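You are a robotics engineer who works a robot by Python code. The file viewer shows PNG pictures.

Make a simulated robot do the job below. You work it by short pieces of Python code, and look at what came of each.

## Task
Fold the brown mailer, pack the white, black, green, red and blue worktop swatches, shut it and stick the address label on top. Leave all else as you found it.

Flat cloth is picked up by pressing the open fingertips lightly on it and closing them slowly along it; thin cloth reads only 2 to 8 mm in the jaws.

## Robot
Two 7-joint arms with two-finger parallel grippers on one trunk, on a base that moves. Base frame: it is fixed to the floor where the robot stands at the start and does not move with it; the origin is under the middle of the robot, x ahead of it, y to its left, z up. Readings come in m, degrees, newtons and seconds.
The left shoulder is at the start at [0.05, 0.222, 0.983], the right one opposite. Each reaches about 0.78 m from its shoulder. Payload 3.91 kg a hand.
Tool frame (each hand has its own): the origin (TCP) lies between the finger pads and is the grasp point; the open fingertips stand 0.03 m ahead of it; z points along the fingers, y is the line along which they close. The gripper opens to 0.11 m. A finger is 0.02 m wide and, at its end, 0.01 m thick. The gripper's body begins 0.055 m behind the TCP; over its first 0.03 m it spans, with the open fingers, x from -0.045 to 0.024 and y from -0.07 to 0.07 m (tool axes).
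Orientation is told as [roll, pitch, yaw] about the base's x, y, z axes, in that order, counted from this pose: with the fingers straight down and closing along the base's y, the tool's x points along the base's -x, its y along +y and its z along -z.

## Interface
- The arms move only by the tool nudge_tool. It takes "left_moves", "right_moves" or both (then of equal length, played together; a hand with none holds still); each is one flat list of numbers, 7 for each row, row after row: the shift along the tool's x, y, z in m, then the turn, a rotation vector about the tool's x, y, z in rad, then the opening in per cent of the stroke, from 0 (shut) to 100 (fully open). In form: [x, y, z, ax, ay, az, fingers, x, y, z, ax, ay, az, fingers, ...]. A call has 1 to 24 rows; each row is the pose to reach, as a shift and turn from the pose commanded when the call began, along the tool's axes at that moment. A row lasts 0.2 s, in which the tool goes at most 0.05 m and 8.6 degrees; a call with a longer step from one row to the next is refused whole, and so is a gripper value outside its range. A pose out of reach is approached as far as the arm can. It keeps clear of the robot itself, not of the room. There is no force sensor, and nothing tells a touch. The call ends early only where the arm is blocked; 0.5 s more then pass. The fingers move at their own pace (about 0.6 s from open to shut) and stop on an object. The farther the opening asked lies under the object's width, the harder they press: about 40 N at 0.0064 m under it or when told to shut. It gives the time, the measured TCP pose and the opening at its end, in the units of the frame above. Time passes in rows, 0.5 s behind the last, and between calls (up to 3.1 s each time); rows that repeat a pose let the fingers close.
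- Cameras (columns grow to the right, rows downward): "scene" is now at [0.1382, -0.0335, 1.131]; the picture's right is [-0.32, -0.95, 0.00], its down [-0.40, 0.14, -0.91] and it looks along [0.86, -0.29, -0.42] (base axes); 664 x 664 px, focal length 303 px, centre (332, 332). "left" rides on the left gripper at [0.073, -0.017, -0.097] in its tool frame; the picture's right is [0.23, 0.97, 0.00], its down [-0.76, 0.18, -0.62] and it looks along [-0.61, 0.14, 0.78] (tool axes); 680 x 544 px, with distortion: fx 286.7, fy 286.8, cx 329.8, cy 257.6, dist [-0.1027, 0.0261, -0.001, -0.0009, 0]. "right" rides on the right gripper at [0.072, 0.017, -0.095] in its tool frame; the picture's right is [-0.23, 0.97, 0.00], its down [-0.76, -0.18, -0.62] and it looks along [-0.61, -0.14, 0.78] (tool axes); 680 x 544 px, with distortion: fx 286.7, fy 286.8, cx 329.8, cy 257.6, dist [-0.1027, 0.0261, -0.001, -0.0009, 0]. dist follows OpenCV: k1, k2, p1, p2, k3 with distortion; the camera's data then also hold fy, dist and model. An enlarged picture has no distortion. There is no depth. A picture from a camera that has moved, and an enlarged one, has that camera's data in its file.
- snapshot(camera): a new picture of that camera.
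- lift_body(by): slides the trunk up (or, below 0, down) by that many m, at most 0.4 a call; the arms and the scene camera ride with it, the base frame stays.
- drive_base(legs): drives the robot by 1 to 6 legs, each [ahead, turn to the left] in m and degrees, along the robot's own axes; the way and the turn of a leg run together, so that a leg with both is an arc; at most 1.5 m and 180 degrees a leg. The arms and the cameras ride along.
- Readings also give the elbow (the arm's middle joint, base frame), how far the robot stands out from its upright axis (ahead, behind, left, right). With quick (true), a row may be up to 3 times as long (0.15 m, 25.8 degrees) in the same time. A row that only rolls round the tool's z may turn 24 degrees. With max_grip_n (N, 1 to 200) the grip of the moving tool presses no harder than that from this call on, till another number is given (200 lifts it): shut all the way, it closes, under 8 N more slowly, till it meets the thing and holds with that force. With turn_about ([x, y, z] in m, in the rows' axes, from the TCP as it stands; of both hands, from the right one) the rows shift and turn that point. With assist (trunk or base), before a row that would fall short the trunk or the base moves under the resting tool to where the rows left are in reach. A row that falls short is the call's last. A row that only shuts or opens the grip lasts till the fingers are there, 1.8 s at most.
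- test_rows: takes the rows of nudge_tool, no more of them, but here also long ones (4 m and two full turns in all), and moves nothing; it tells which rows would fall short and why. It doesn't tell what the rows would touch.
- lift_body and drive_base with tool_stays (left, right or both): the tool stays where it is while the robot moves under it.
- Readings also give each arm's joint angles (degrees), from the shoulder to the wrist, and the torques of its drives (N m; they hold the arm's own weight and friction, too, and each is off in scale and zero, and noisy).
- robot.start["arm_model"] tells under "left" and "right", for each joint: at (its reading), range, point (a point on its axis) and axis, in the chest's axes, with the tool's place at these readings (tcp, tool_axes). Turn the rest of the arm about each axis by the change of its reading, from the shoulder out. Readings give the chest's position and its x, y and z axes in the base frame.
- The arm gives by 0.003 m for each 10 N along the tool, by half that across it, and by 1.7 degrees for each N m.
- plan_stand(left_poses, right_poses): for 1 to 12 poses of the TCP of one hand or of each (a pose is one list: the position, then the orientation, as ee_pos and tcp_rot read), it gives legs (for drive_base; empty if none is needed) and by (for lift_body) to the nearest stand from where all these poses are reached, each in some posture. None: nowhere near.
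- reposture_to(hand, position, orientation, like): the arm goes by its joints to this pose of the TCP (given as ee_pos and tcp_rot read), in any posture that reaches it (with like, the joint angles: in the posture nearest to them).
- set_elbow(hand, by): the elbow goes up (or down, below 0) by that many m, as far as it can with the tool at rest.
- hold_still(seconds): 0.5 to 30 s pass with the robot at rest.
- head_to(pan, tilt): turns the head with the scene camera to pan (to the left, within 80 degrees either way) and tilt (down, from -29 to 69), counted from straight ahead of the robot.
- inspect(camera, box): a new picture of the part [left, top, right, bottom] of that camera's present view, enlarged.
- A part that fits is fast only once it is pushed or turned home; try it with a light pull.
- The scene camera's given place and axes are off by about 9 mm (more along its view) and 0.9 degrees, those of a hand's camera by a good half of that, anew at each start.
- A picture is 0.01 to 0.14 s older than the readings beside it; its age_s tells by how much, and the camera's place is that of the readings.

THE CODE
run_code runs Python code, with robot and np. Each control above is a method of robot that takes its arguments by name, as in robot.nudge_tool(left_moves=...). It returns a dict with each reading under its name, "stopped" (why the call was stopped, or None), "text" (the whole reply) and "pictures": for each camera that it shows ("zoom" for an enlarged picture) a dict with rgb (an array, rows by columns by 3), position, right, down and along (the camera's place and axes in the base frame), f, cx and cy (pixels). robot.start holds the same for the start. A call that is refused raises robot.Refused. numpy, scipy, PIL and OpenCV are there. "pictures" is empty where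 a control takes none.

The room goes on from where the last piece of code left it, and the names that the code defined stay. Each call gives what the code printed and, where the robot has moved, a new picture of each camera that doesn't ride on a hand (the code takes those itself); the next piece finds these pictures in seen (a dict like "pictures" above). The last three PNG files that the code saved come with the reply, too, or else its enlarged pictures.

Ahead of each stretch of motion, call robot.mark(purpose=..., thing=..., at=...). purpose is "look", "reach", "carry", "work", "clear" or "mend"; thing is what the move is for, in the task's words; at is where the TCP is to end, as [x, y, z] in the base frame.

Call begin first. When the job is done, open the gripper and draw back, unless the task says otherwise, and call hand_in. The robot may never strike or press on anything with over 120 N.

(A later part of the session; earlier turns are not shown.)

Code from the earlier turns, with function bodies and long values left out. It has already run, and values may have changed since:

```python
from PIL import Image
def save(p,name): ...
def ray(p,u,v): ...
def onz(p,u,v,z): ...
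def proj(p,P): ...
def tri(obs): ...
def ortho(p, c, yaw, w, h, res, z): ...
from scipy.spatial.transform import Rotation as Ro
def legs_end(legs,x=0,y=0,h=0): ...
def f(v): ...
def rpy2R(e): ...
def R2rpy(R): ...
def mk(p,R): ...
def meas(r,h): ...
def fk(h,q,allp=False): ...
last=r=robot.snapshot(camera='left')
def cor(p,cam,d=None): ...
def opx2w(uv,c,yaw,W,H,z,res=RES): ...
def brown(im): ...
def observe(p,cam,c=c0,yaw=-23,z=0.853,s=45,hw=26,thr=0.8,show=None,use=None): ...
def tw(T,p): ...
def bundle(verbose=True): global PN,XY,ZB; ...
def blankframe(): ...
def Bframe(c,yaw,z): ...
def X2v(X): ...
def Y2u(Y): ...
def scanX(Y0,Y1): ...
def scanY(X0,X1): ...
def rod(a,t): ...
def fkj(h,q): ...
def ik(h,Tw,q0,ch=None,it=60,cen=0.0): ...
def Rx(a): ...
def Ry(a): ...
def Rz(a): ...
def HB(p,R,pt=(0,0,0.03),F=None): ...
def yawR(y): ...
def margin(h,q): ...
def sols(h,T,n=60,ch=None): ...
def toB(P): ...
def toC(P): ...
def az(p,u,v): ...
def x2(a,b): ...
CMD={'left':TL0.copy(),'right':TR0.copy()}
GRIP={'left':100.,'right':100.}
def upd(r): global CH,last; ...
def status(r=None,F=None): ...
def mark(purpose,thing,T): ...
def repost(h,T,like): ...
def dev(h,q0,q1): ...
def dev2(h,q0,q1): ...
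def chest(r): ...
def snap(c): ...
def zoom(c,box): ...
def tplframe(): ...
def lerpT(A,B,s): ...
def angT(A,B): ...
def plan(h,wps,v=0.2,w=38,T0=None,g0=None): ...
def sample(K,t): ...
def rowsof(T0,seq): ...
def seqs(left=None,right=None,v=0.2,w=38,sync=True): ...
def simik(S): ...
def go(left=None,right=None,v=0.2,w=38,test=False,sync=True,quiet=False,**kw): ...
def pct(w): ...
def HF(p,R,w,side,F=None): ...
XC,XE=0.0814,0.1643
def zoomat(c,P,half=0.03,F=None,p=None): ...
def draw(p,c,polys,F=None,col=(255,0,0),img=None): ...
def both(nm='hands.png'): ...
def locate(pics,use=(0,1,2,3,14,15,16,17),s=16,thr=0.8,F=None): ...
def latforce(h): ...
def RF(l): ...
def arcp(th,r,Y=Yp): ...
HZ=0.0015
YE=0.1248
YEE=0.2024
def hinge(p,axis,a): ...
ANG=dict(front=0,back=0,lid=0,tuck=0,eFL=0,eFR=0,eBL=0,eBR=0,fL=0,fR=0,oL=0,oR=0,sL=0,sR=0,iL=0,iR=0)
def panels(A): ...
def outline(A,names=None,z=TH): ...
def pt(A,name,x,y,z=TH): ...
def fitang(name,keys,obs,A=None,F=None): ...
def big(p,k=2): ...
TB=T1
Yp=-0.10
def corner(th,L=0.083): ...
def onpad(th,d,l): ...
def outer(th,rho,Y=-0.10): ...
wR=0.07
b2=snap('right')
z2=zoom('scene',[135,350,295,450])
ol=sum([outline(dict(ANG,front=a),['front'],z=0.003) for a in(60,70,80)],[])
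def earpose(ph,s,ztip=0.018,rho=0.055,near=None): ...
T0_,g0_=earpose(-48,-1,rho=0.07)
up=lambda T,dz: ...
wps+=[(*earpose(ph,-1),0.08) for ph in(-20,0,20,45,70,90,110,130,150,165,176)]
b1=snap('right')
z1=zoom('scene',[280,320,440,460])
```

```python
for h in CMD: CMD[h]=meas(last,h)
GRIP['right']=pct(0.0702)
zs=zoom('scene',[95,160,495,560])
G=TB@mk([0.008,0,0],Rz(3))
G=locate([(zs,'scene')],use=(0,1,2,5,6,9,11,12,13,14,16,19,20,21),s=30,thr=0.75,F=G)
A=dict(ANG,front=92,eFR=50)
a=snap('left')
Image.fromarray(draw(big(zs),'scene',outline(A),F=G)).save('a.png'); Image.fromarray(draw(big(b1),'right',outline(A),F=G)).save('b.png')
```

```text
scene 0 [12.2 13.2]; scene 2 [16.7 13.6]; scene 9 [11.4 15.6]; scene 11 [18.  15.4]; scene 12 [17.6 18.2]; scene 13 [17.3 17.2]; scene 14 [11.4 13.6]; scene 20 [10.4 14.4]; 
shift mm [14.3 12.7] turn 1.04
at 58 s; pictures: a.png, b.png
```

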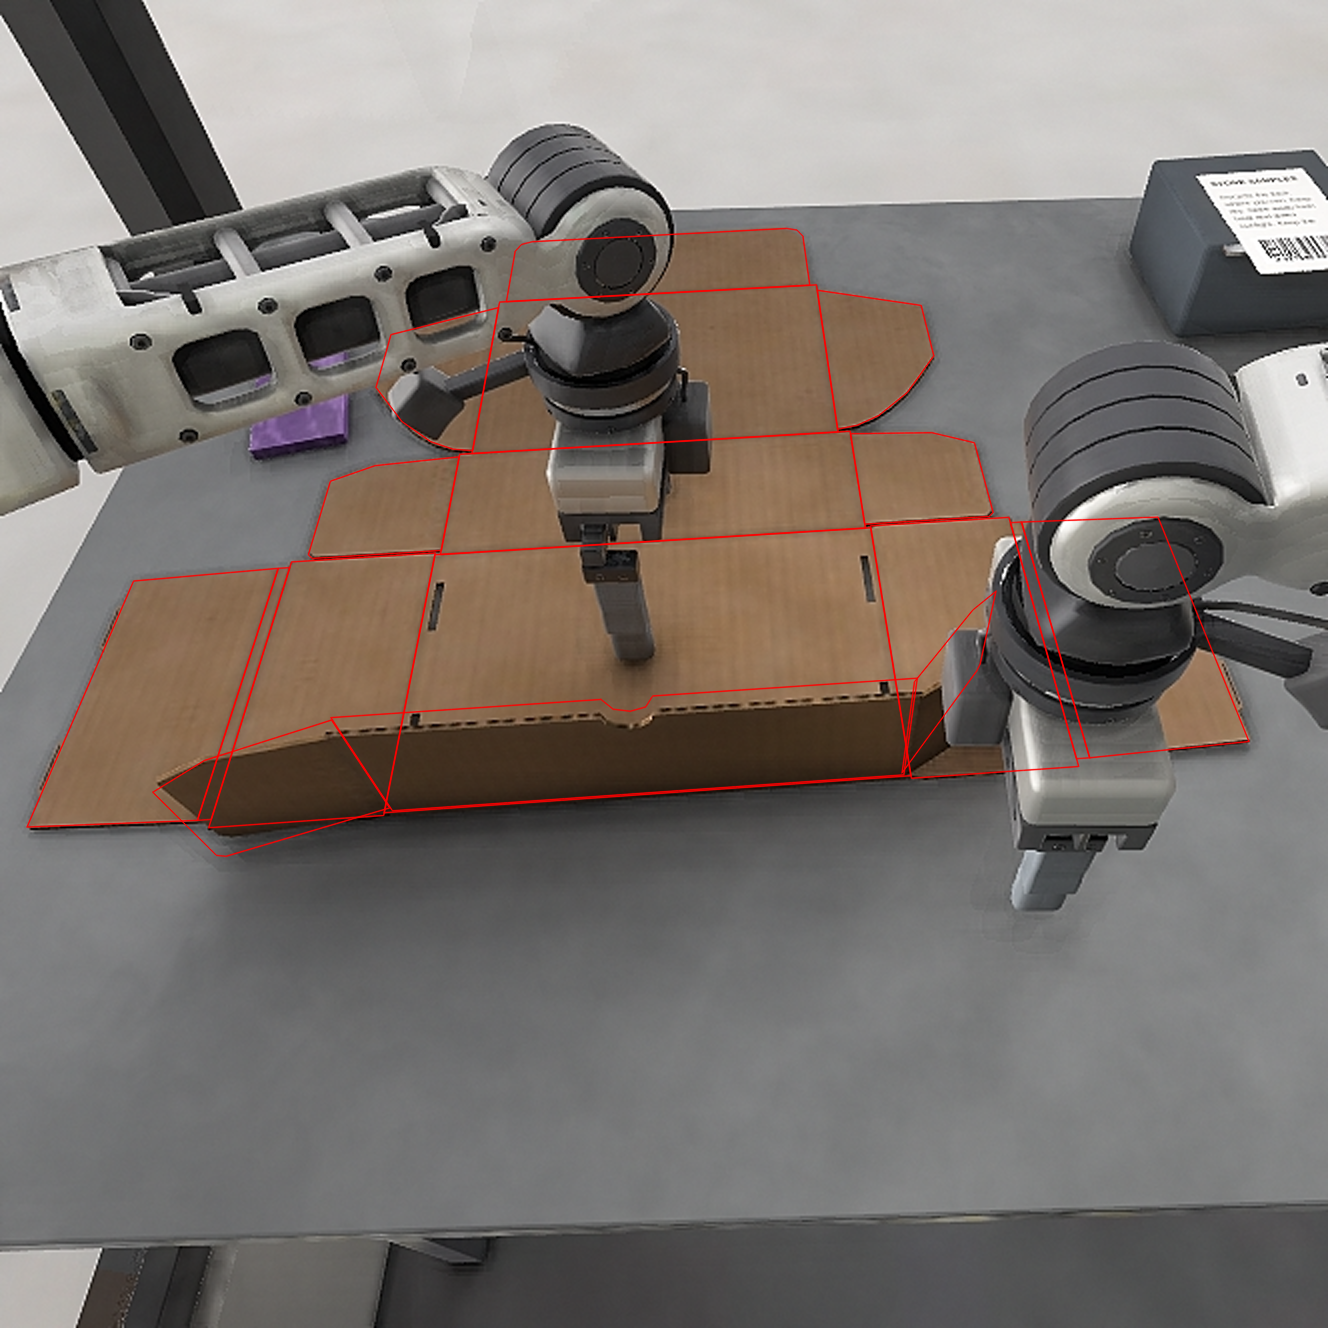

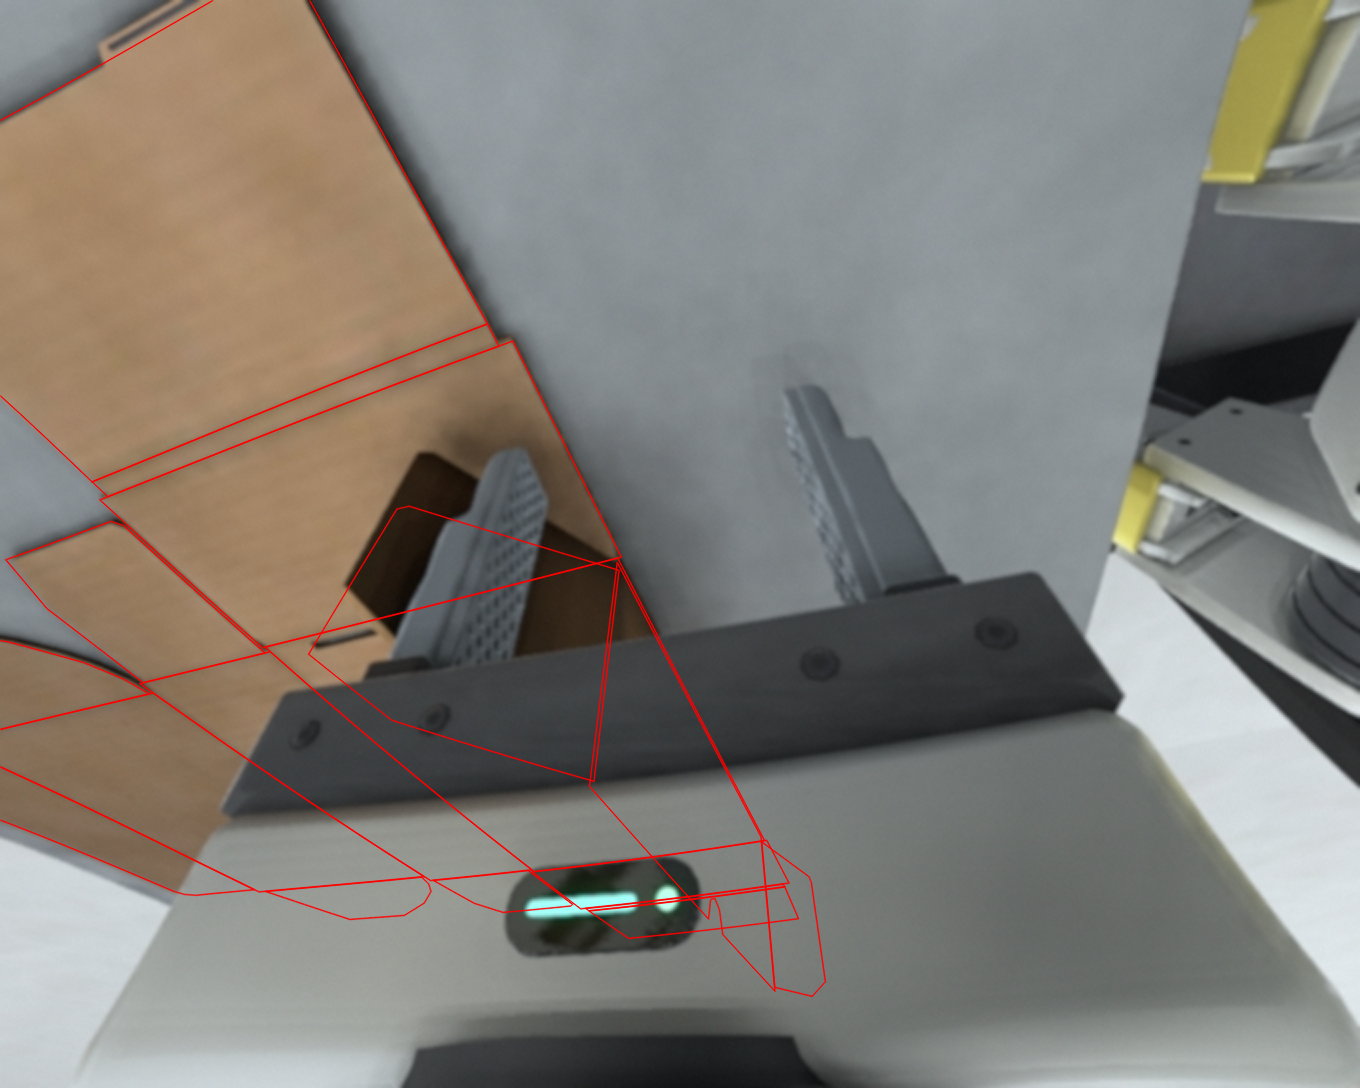

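```python
TB=G; ANG.update(front=87,eFR=38,eFL=-8)
def leanR(d,a):
    "turn so that the fingertips lead along the horizontal direction d by a degrees"
    d=np.array([d[0],d[1],0.]); d/=np.linalg.norm(d); return Ro.from_rotvec(np.cross([0,0,-1.],d)*np.radians(a)).as_matrix()
def earpose(ph,s,ztip=0.02,rho=0.057,lean=None,w=None):
    t=np.radians(ph); H=np.array([-XC,s*YE]); e=np.array([np.sin(t),s*np.cos(t)]); n=np.array([np.cos(t),-s*np.sin(t)])
    c=H+e*rho-n*(0.0015+0.0055*abs(np.cos(t))+0.01*abs(np.sin(t))); xp=c[0]-0.0055
    near=np.interp(ph,[-45,0,45,90,110,140,180],[-0.165,-0.130,-0.110,-0.105,-0.102,-0.086,-0.0835])
    if w is None: w=max(xp-near,0.004)
    if lean is None: lean=np.interp(ph,[0,90,125,150],[12,12,4,0])
    return HF([xp,c[1],ztip],leanR(n,lean)@yawR(-90*s),w,s),pct(w)
def hold(X,Y,s=1,press=0.009,w=0.11,zup=0.018,yaw=None,v=0.12):
    h='left' if s>0 else 'right'; R=yawR(-90*s if yaw is None else yaw); p=toB(tw(CMD[h],[0,0,.03]))[0]; out=[]
    if p[2]<zup-0.005: out.append((up(CMD[h],zup-p[2]),None,0.08))
    return out+[(HB([X,Y,zup],R),pct(w),v),(HB([X,Y,0.003],R),None,0.06),(HB([X,Y,0.003-press],R),None,0.04)]
Lw=hold(0.065,0.085)
Rw=[(*earpose(28,-1),0.04)]
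mark('mend','brown mailer',Lw[-1][0])
go(Lw,Rw)
wps=[(*earpose(ph,-1),0.05) for ph in(45,60,75,90,105)]
mark('work','brown mailer (front right ear)',wps[-1][0])
go(right=wps); print(latforce('right'))
b1=snap('right'); z1=zoom('scene',[270,310,430,450])
A=dict(ANG,front=90,eFR=103)
Image.fromarray(draw(big(b1),'right',outline(A,['front','eFR','base']))).save('a.png'); Image.fromarray(draw(z1,'scene',outline(A,['front','eFR','base']))).save('b.png')
```

```text
t 61.1 stopped None chest z 1.2014
  left tip [0.0631 0.0864 0.0027] err mm [-1.9  1.4  8.7] deg [-0.1  0.  -0.2] w 0.11 q [ 67  34 -80  84  72 -84 -38] elbow [-0.12  0.3   0.25]
  right tip [-0.0939 -0.1796  0.0165] err mm [-0.6  0.5  0.9] deg [-0.2 -0.1  0.1] w 0.0489 q [ 73  42 -98 125  59 -74  -7] elbow [-0.2  -0.48  0.28]
t 63.9 stopped None chest z 1.2014
  left tip [0.0631 0.0863 0.0027] err mm [-1.9  1.3  8.7] deg [-0.2  0.  -0.2] w 0.11 q [ 67  35 -80  84  72 -84 -38] elbow [-0.12  0.3   0.26]
  right tip [-0.0664 -0.1225  0.0217] err mm [-0.7 -0.2  0.3] deg [-0.2 -0.3  0. ] w 0.0744 q [ 74  29 -94 106  78 -76 -17] elbow [-0.16 -0.42  0.28]
[-1.   1.2  0.2]
at 64 s; pictures: scene, a.png, b.png
```

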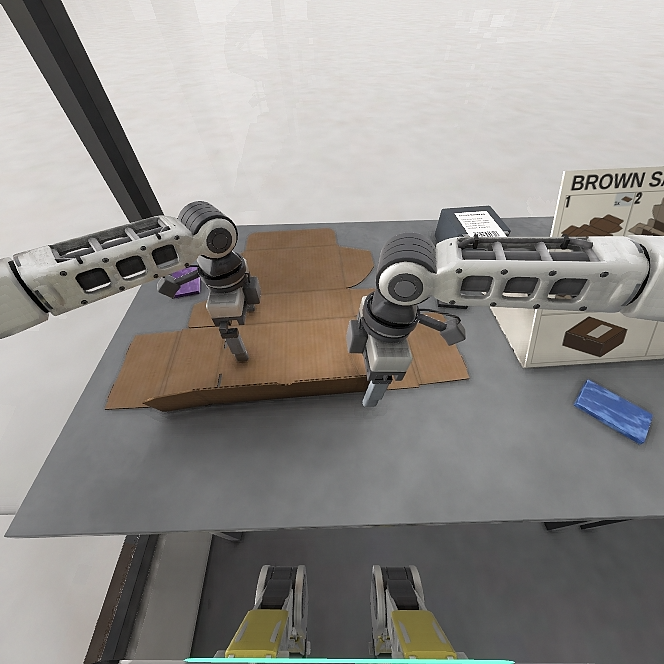

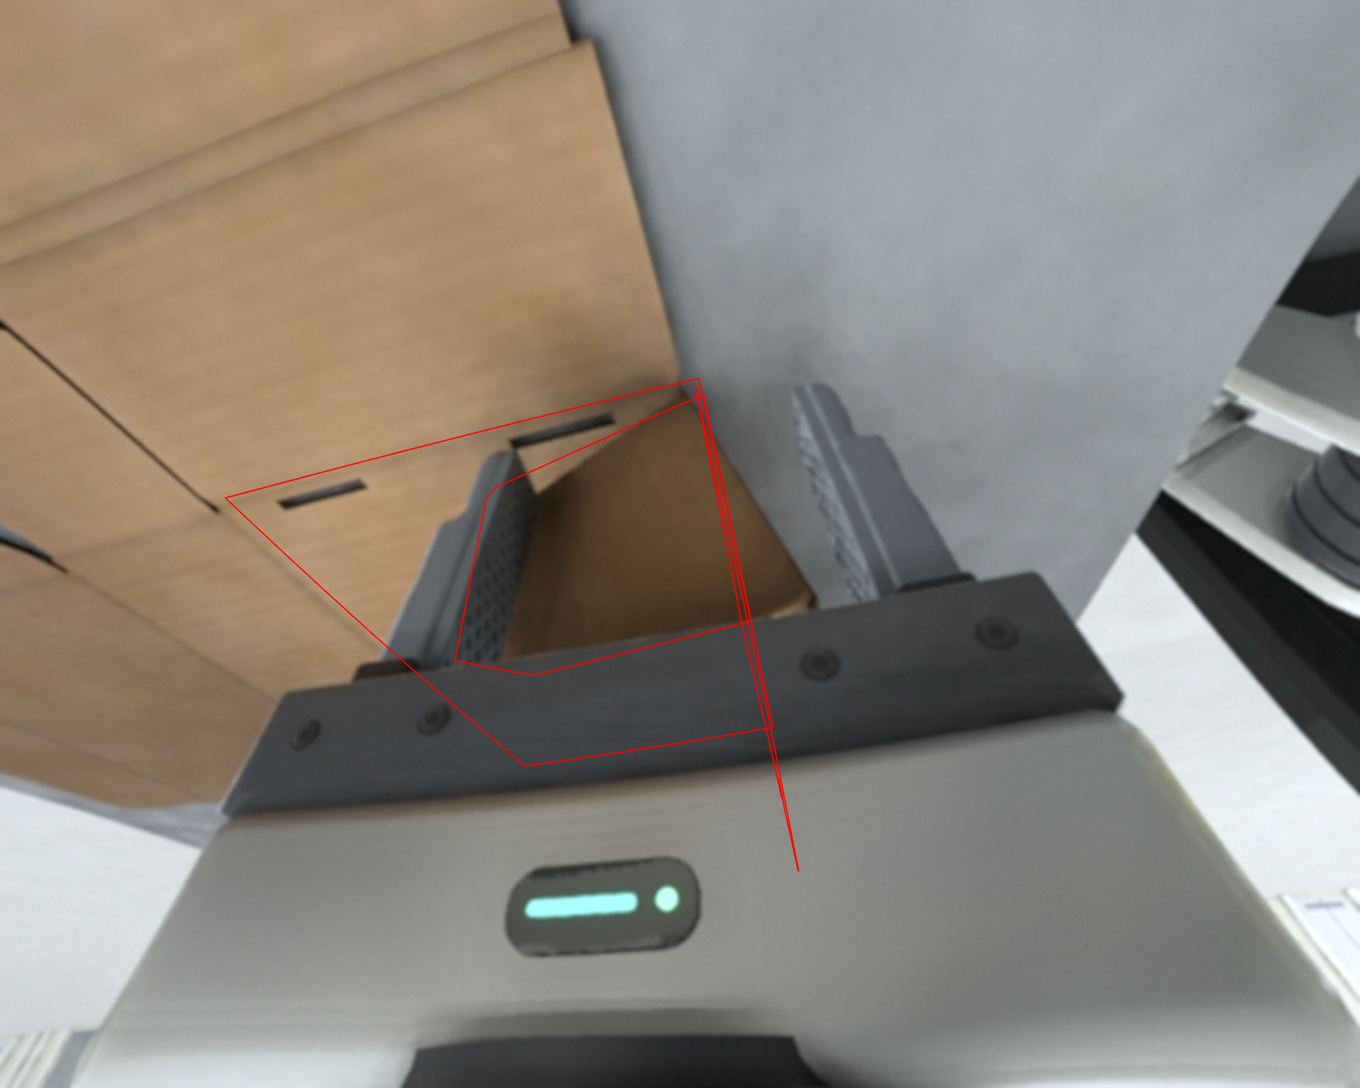

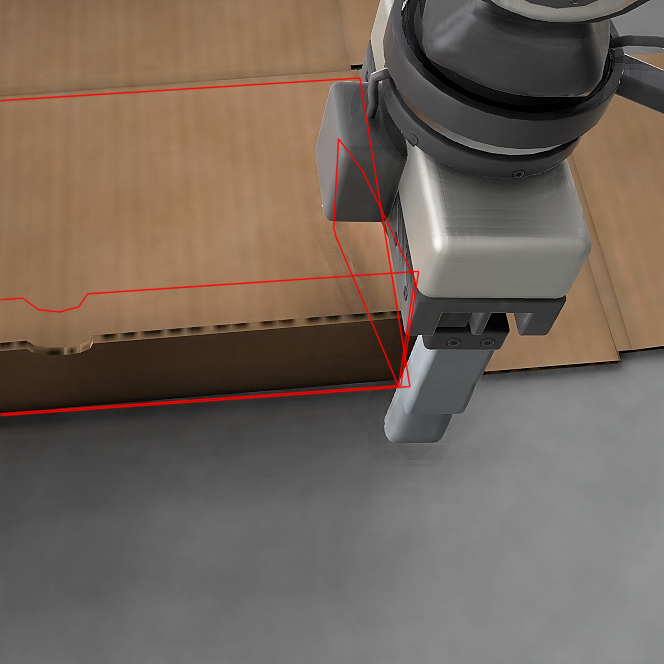

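```python
zs=zoom('scene',[95,160,495,560])
TB=locate([(zs,'scene')],use=(0,2,5,6,7,8,9,11,12,13,14,16,19,20,21),s=16,thr=0.8)
wps=[(*earpose(ph,-1),0.06) for ph in(120,135,150,165,176)]
wps.append((wps[-1][0],0,0.05,0.4))
go(right=wps); print(latforce('right'))
b1=snap('right'); z1=zoom('scene',[250,310,410,450])
Image.fromarray(big(b1)['rgb']).save('a.png'); save(z1,'b.png')
```

```text
scene 5 [-0.5  0.3]; scene 7 [ 7.7 -0.4]; scene 8 [ 8.9 -2.1]; scene 9 [1.6 2. ]; scene 12 [6.5 4. ]; scene 13 [6.3 3.5]; scene 20 [0.9 1.2]; 
shift mm [ 3.9 -0.5] turn 0.84
t 68.9 stopped None chest z 1.2009
  left tip [0.0605 0.086  0.0027] err mm [-1.8  1.3  8.7] deg [-0.2  0.  -0.2] w 0.11 q [ 67  35 -80  84  72 -84 -38] elbow [-0.12  0.3   0.25]
  right tip [-0.0782 -0.0685  0.0204] err mm [ 1.3 -0.   0.4] deg [-0.1 -0.7 -0.1] w 0.0122 q [ 76  14 -96 100  74 -83  -7] elbow [-0.13 -0.35  0.28]
[-5.3 -1.3 -0.1]
at 69 s; pictures: scene, a.png, b.png
```

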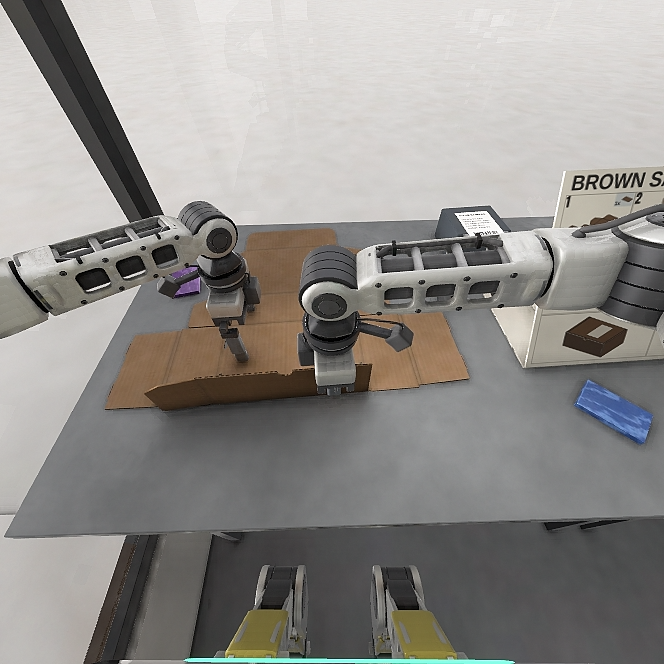

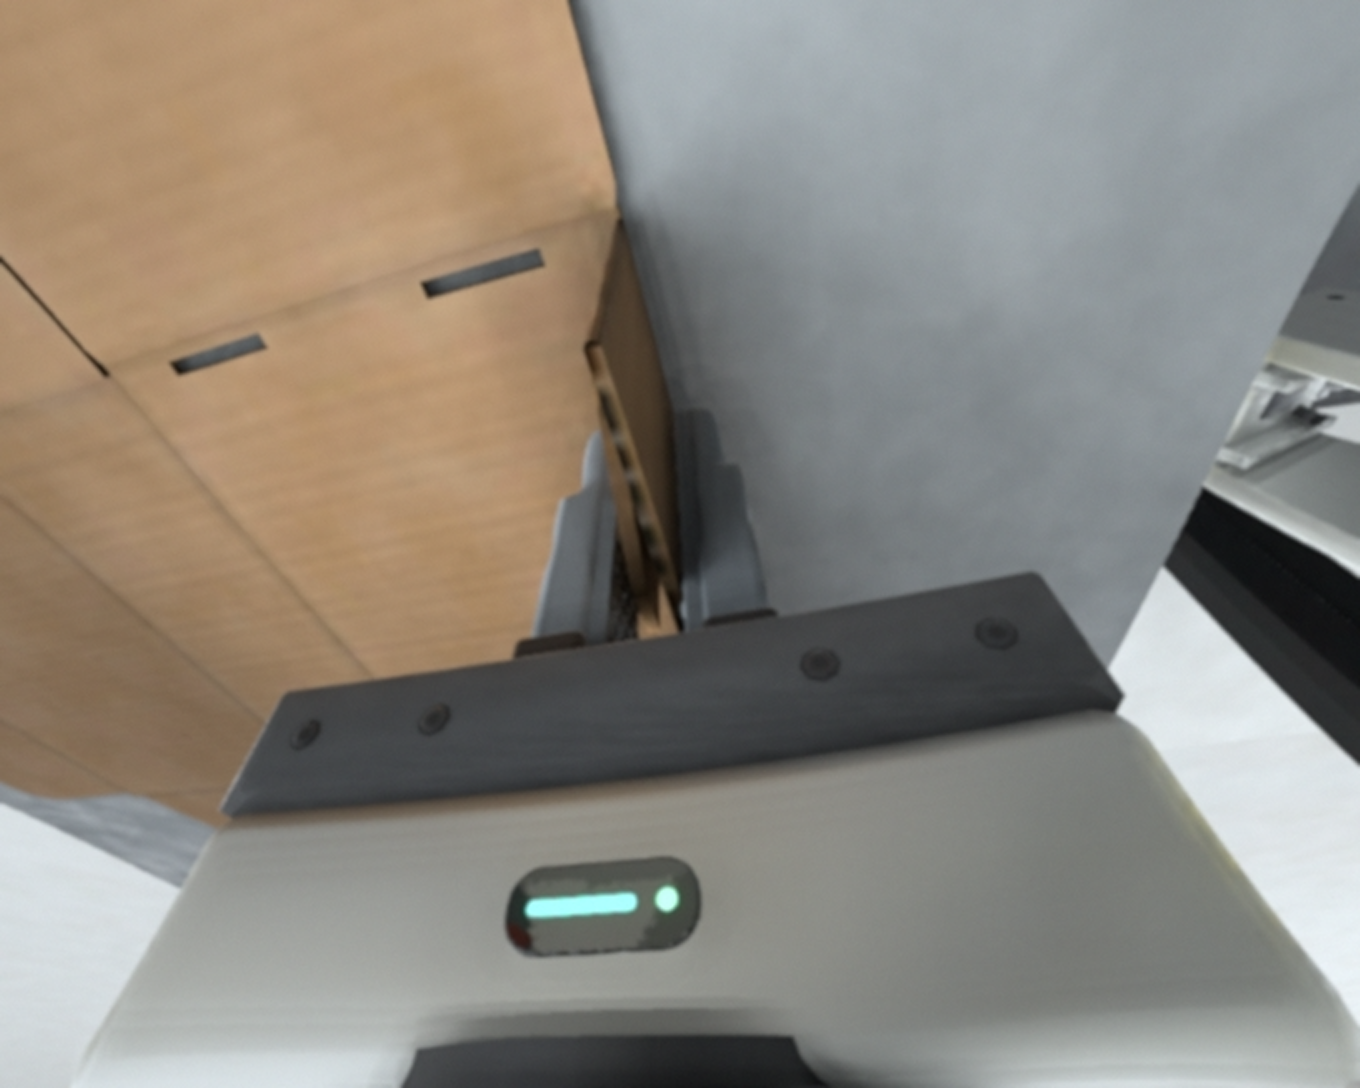

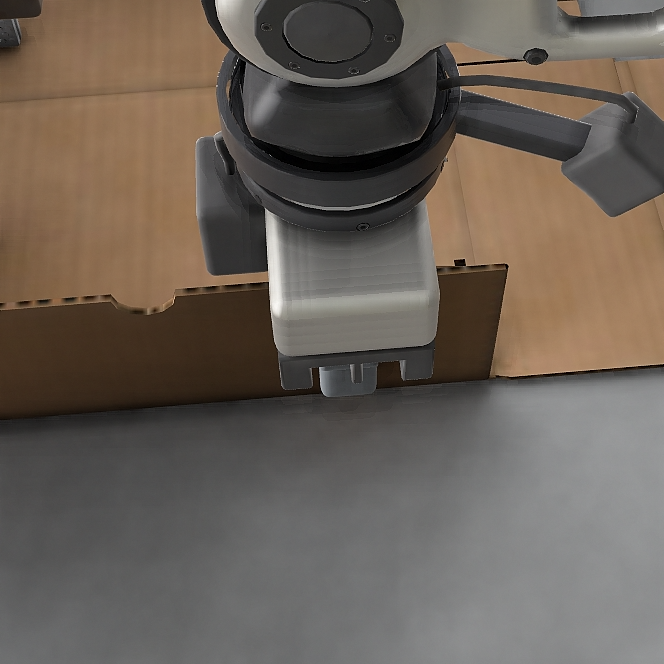

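```python
wps=[(*earpose(ph,-1,lean=0,ztip=z),0.08) for ph,z in((165,0.02),(145,0.022),(120,0.028),(100,0.035),(85,0.04),(68,0.048))]
Rb=lambda s,l: leanR([0,-s],l)@yawR(0)
wE=0.05
wps+=[(up(wps[-1][0],0.055),None,0.12),(HB([0.03,-0.19,0.11],yawR(45)),pct(wE),0.2),(HF([0.115,-0.215,0.05],Rb(-1,3),wE,-1),None,0.2)]
mark('clear','brown mailer (front right ear)',wps[-1][0])
go(right=wps,max_grip_n=200)
b1=snap('right'); zs=zoom('scene',[95,160,495,560])
A=dict(ANG,front=80,eFR=88)
Image.fromarray(draw(big(b1),'right',outline(A))).save('a.png'); Image.fromarray(draw(big(zs),'scene',outline(A))).save('b.png')
```

```text
t 73.6 stopped None chest z 1.204
  left tip [0.0605 0.0859 0.0027] err mm [-1.8  1.2  8.7] deg [-0.2  0.  -0.2] w 0.11 q [ 67  34 -80  83  72 -84 -38] elbow [-0.13  0.3   0.26]
  right tip [ 0.113  -0.1886  0.0516] err mm [-2.   1.5  0.3] deg [-0.  -0.1 -0. ] w 0.0504 q [ 79  14 -87  54  84 -82  35] elbow [-0.13 -0.35  0.3 ]
at 74 s; pictures: scene, a.png, b.png
```

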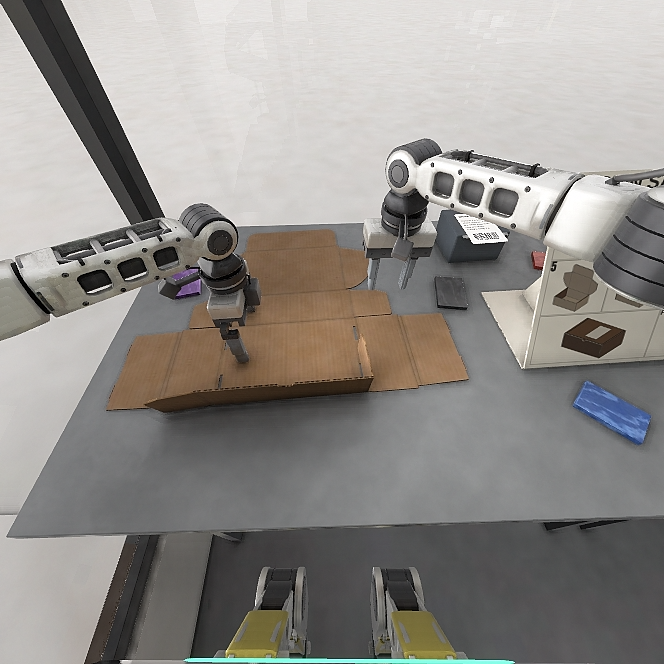

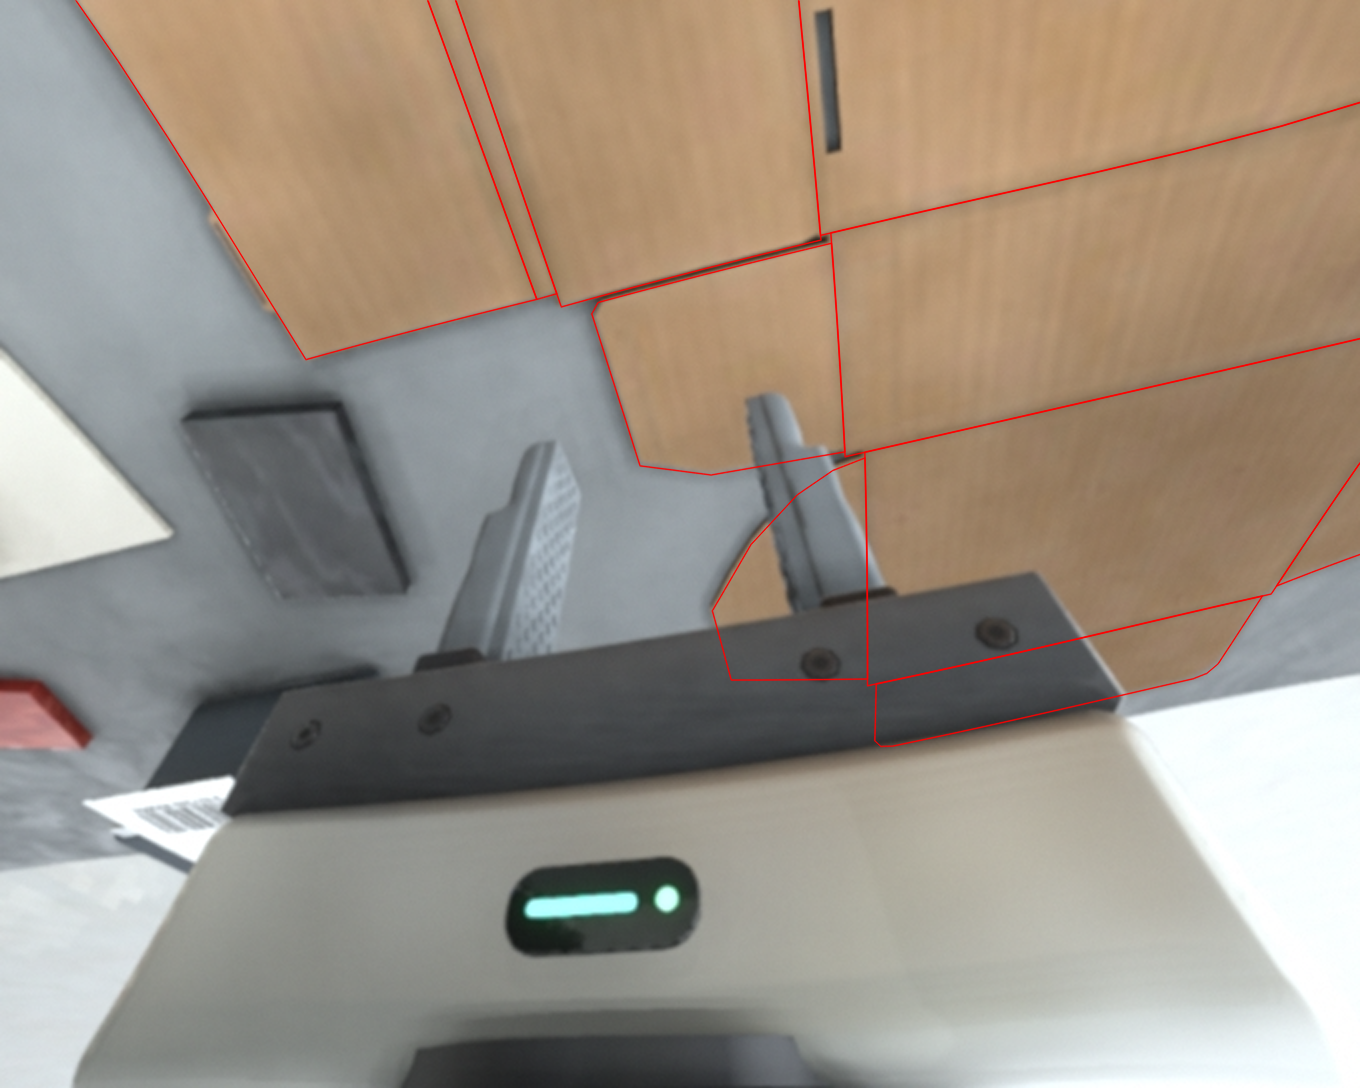

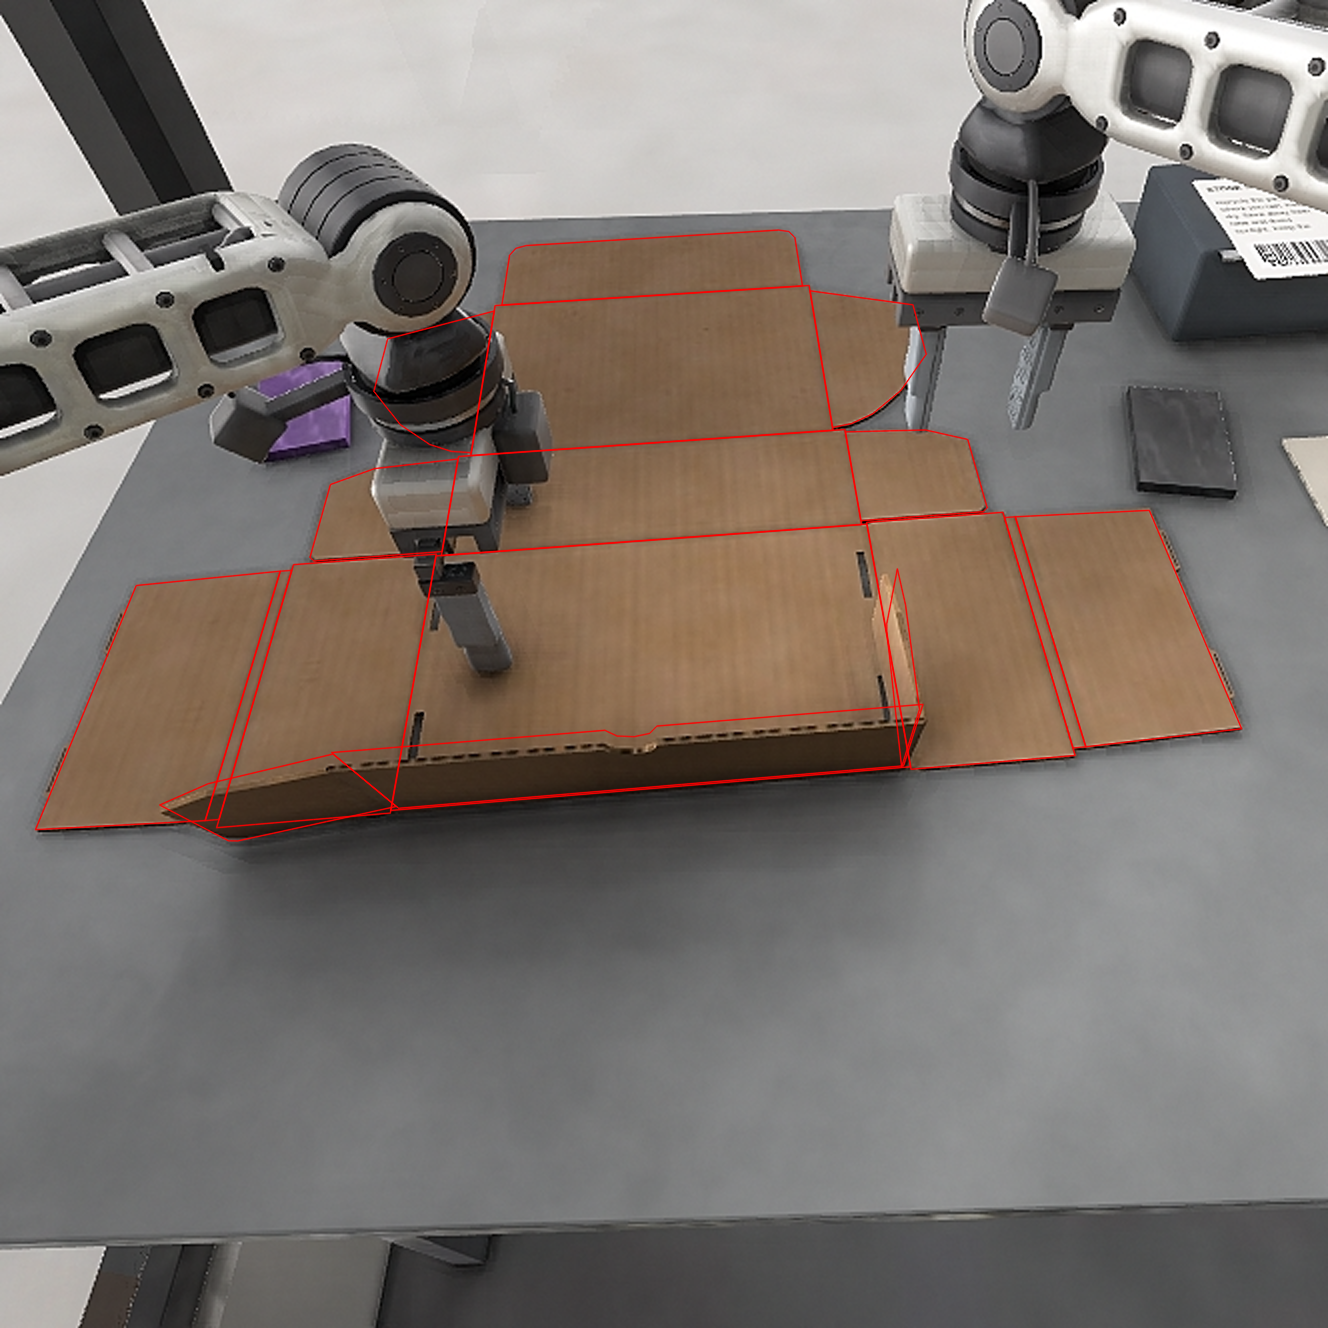

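```python
ANG.update(front=76,eFR=92)
def sideP(s,Yc,X,th,rho,off=0.0):
    "point at radius rho on a panel hinged at |Y|=Yc, angle th; off: below its mid-plane"
    t=np.radians(th); return np.array([X,s*(Yc+rho*np.cos(t)+off*np.sin(t)),HZ+rho*np.sin(t)-off*np.cos(t)])
def flick(s,Yc,L,X,w,ov=0.006,top=22,lean=3):
    R=Rb(s,lean); W=lambda p,v,dt=0:(HF(p,R,w,s),pct(w),v,dt)
    a=[W([X,s*(Yc+L+0.006),0.012],0.12),W([X,s*(Yc+L+0.005),0.0002],0.05)]
    b=[W([X,s*(Yc+L-ov),0.0002],0.025),W([X,s*(Yc+L-ov),0.0002],0.02,0.15)]
    b+=[W(sideP(s,Yc,X,t,L-ov,0.001),0.03 if t<9 else 0.04) for t in np.linspace(0,top,5)[1:]]
    return a,b
LE=YEE-YE
a,b=flick(-1,YE,LE,0.117,wE)
mark('work','brown mailer (back right ear)',b[-1][0])
go(right=a+b); print(latforce('right'))
b1=snap('right'); z1=zoom('scene',[330,250,440,360])
A=dict(ANG,eBR=20)
Image.fromarray(draw(big(b1),'right',outline(A))).save('a.png'); Image.fromarray(draw(z1,'scene',outline(A))).save('b.png')
```

```text
t 75.9 stopped None chest z 1.2039
  left tip [0.0605 0.0859 0.0027] err mm [-1.8  1.3  8.7] deg [-0.1  0.  -0.2] w 0.11 q [ 67  34 -80  83  72 -84 -38] elbow [-0.13  0.3   0.26]
  right tip [ 0.1166 -0.1698  0.029 ] err mm [-0.4 -3.2  0.3] deg [-0.9 -0.3 -0. ] w 0.051 q [ 78  10 -88  50  83 -80  35] elbow [-0.13 -0.33  0.29]
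[0.1 8.3 0.3]
at 76 s; pictures: scene, a.png, b.png
```

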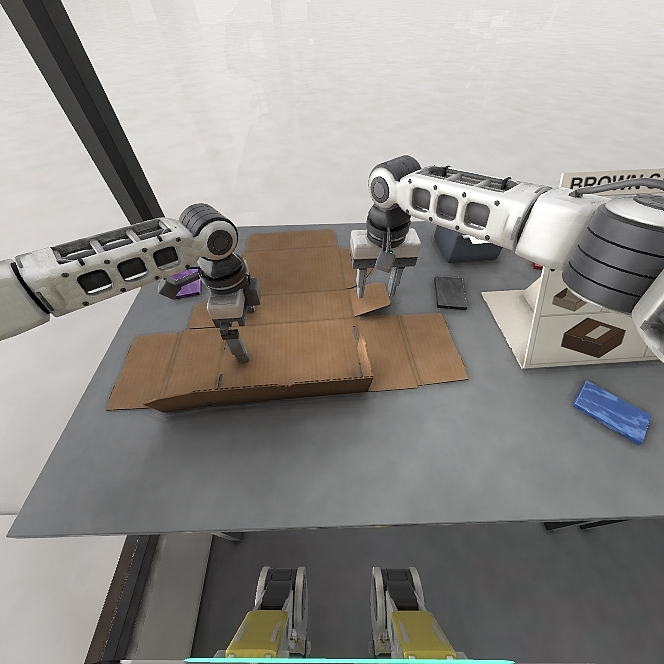

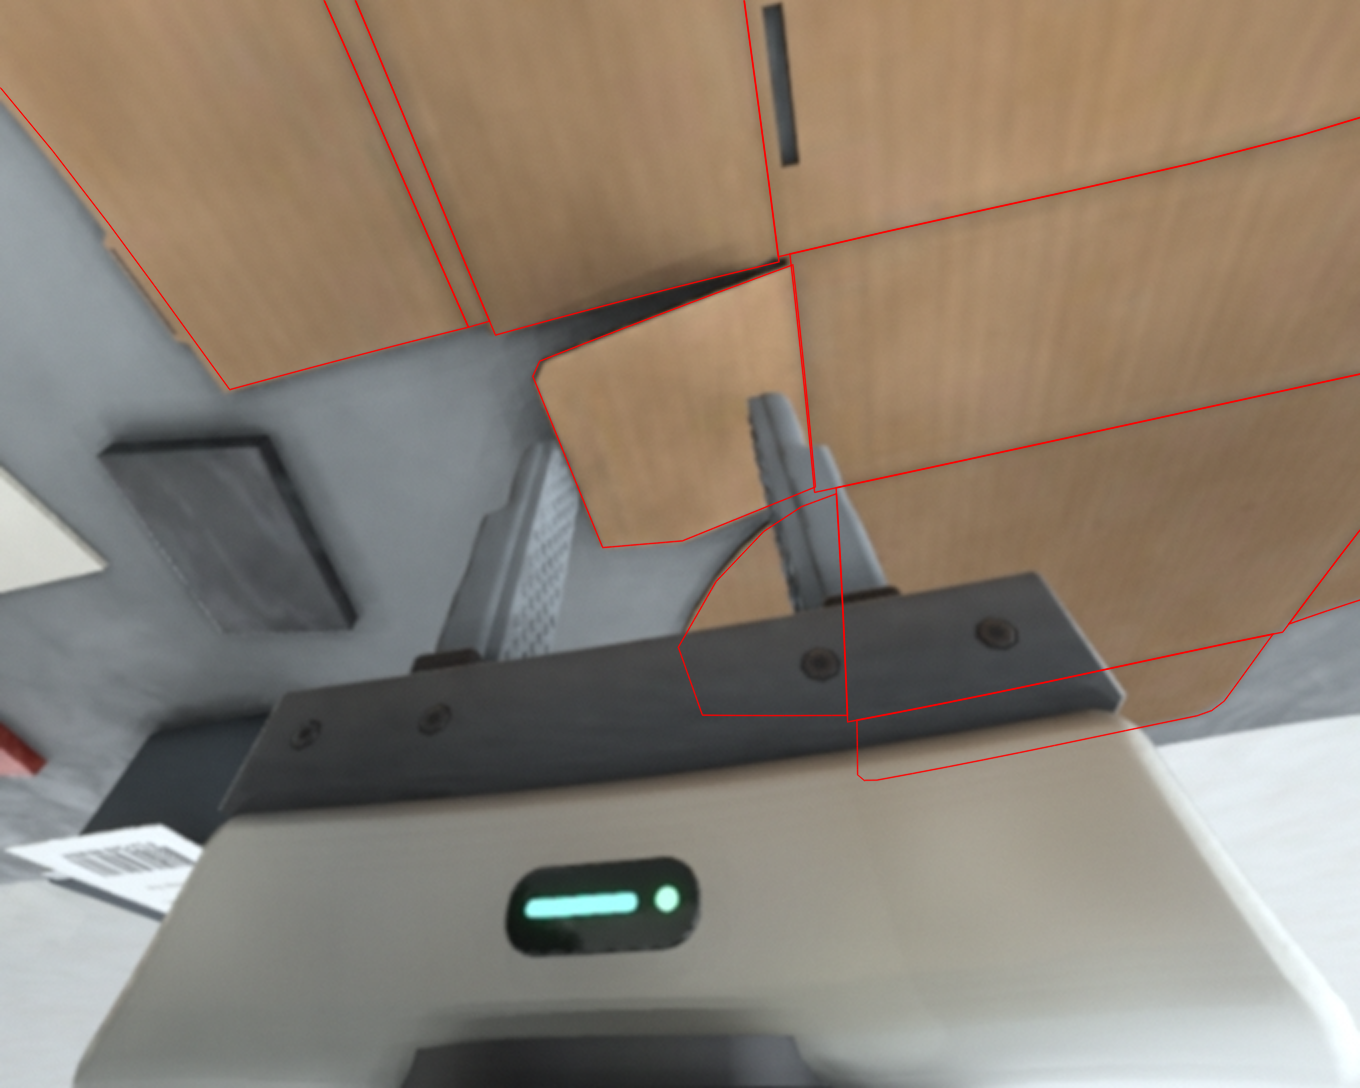

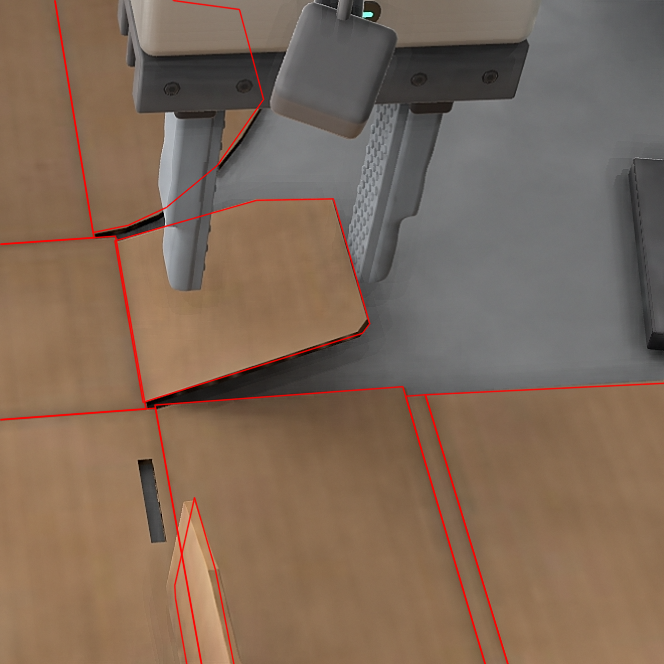

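```python
def earfold(s,X=0.117):
    W=lambda th,rho,l,w,v,dt=0:(HF(sideP(s,YE,X,th,rho,0.0015),Rb(s,l),w,s),pct(w),v,dt)
    f=[W(19,0.084,6,wE,0.05),W(8,0.083,16,wE,0.08),W(10,0.072,20,wE,0.06),W(21,0.068,20,wE,0.07),W(36,0.064,19,wE,0.08),W(55,0.060,14,wE,0.09),W(75,0.058,8,0.045,0.09),W(97,0.058,3,0.035,0.09),
       W(120,0.06,2,0.025,0.09),W(142,0.062,2,0.022,0.09),W(160,0.062,2,0.022,0.07),W(173,0.062,2,0.022,0.05)]
    r=[W(173,0.062,2,0.022,0.05,0.15),W(155,0.063,2,0.022,0.08),W(130,0.064,2,0.025,0.08),W(105,0.065,2,0.035,0.08),W(85,0.066,2,0.045,0.07),W(68,0.07,2,wE,0.07)]
    return f,r
f,r_w=earfold(-1)
mark('work','brown mailer (back right ear)',f[-1][0])
go(right=f); print(latforce('right'))
b1=snap('right')
Image.fromarray(draw(big(b1),'right',outline(dict(ANG,eBR=170),['eBR','back','base']))).save('a.png')
go(right=r_w)
z1=zoom('scene',[320,250,430,360]); b2=snap('right')
Image.fromarray(np.hstack([draw(z1,'scene',outline(dict(ANG,eBR=90)))[:544],draw(b2,'right',outline(dict(ANG,eBR=90)))])).save('b.png')
```

```text
t 79.4 stopped None chest z 1.2004
  left tip [0.0606 0.0859 0.0027] err mm [-1.7  1.3  8.7] deg [-0.2  0.  -0.2] w 0.11 q [ 67  35 -80  84  72 -85 -38] elbow [-0.12  0.31  0.25]
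  right tip [ 0.1135 -0.0519  0.01  ] err mm [-3.5  0.6 -0.9] deg [-0.1 -0.1  0.2] w 0.0221 q [ 76 -14 -89  23  83 -78  33] elbow [-0.13 -0.2   0.28]
[-0.9  0.6  0. ]
t 81.4 stopped None chest z 1.2032
  left tip [0.0606 0.0859 0.0027] err mm [-1.7  1.3  8.7] deg [-0.2  0.  -0.2] w 0.11 q [ 67  34 -80  83  72 -84 -38] elbow [-0.13  0.3   0.25]
  right tip [ 0.1143 -0.1272  0.0665] err mm [-2.7  0.3 -0.2] deg [-0.1 -0.3  0.2] w 0.05 q [ 82   5 -88  49  84 -84  39] elbow [-0.12 -0.3   0.31]
at 81 s; pictures: scene, a.png, b.png
```

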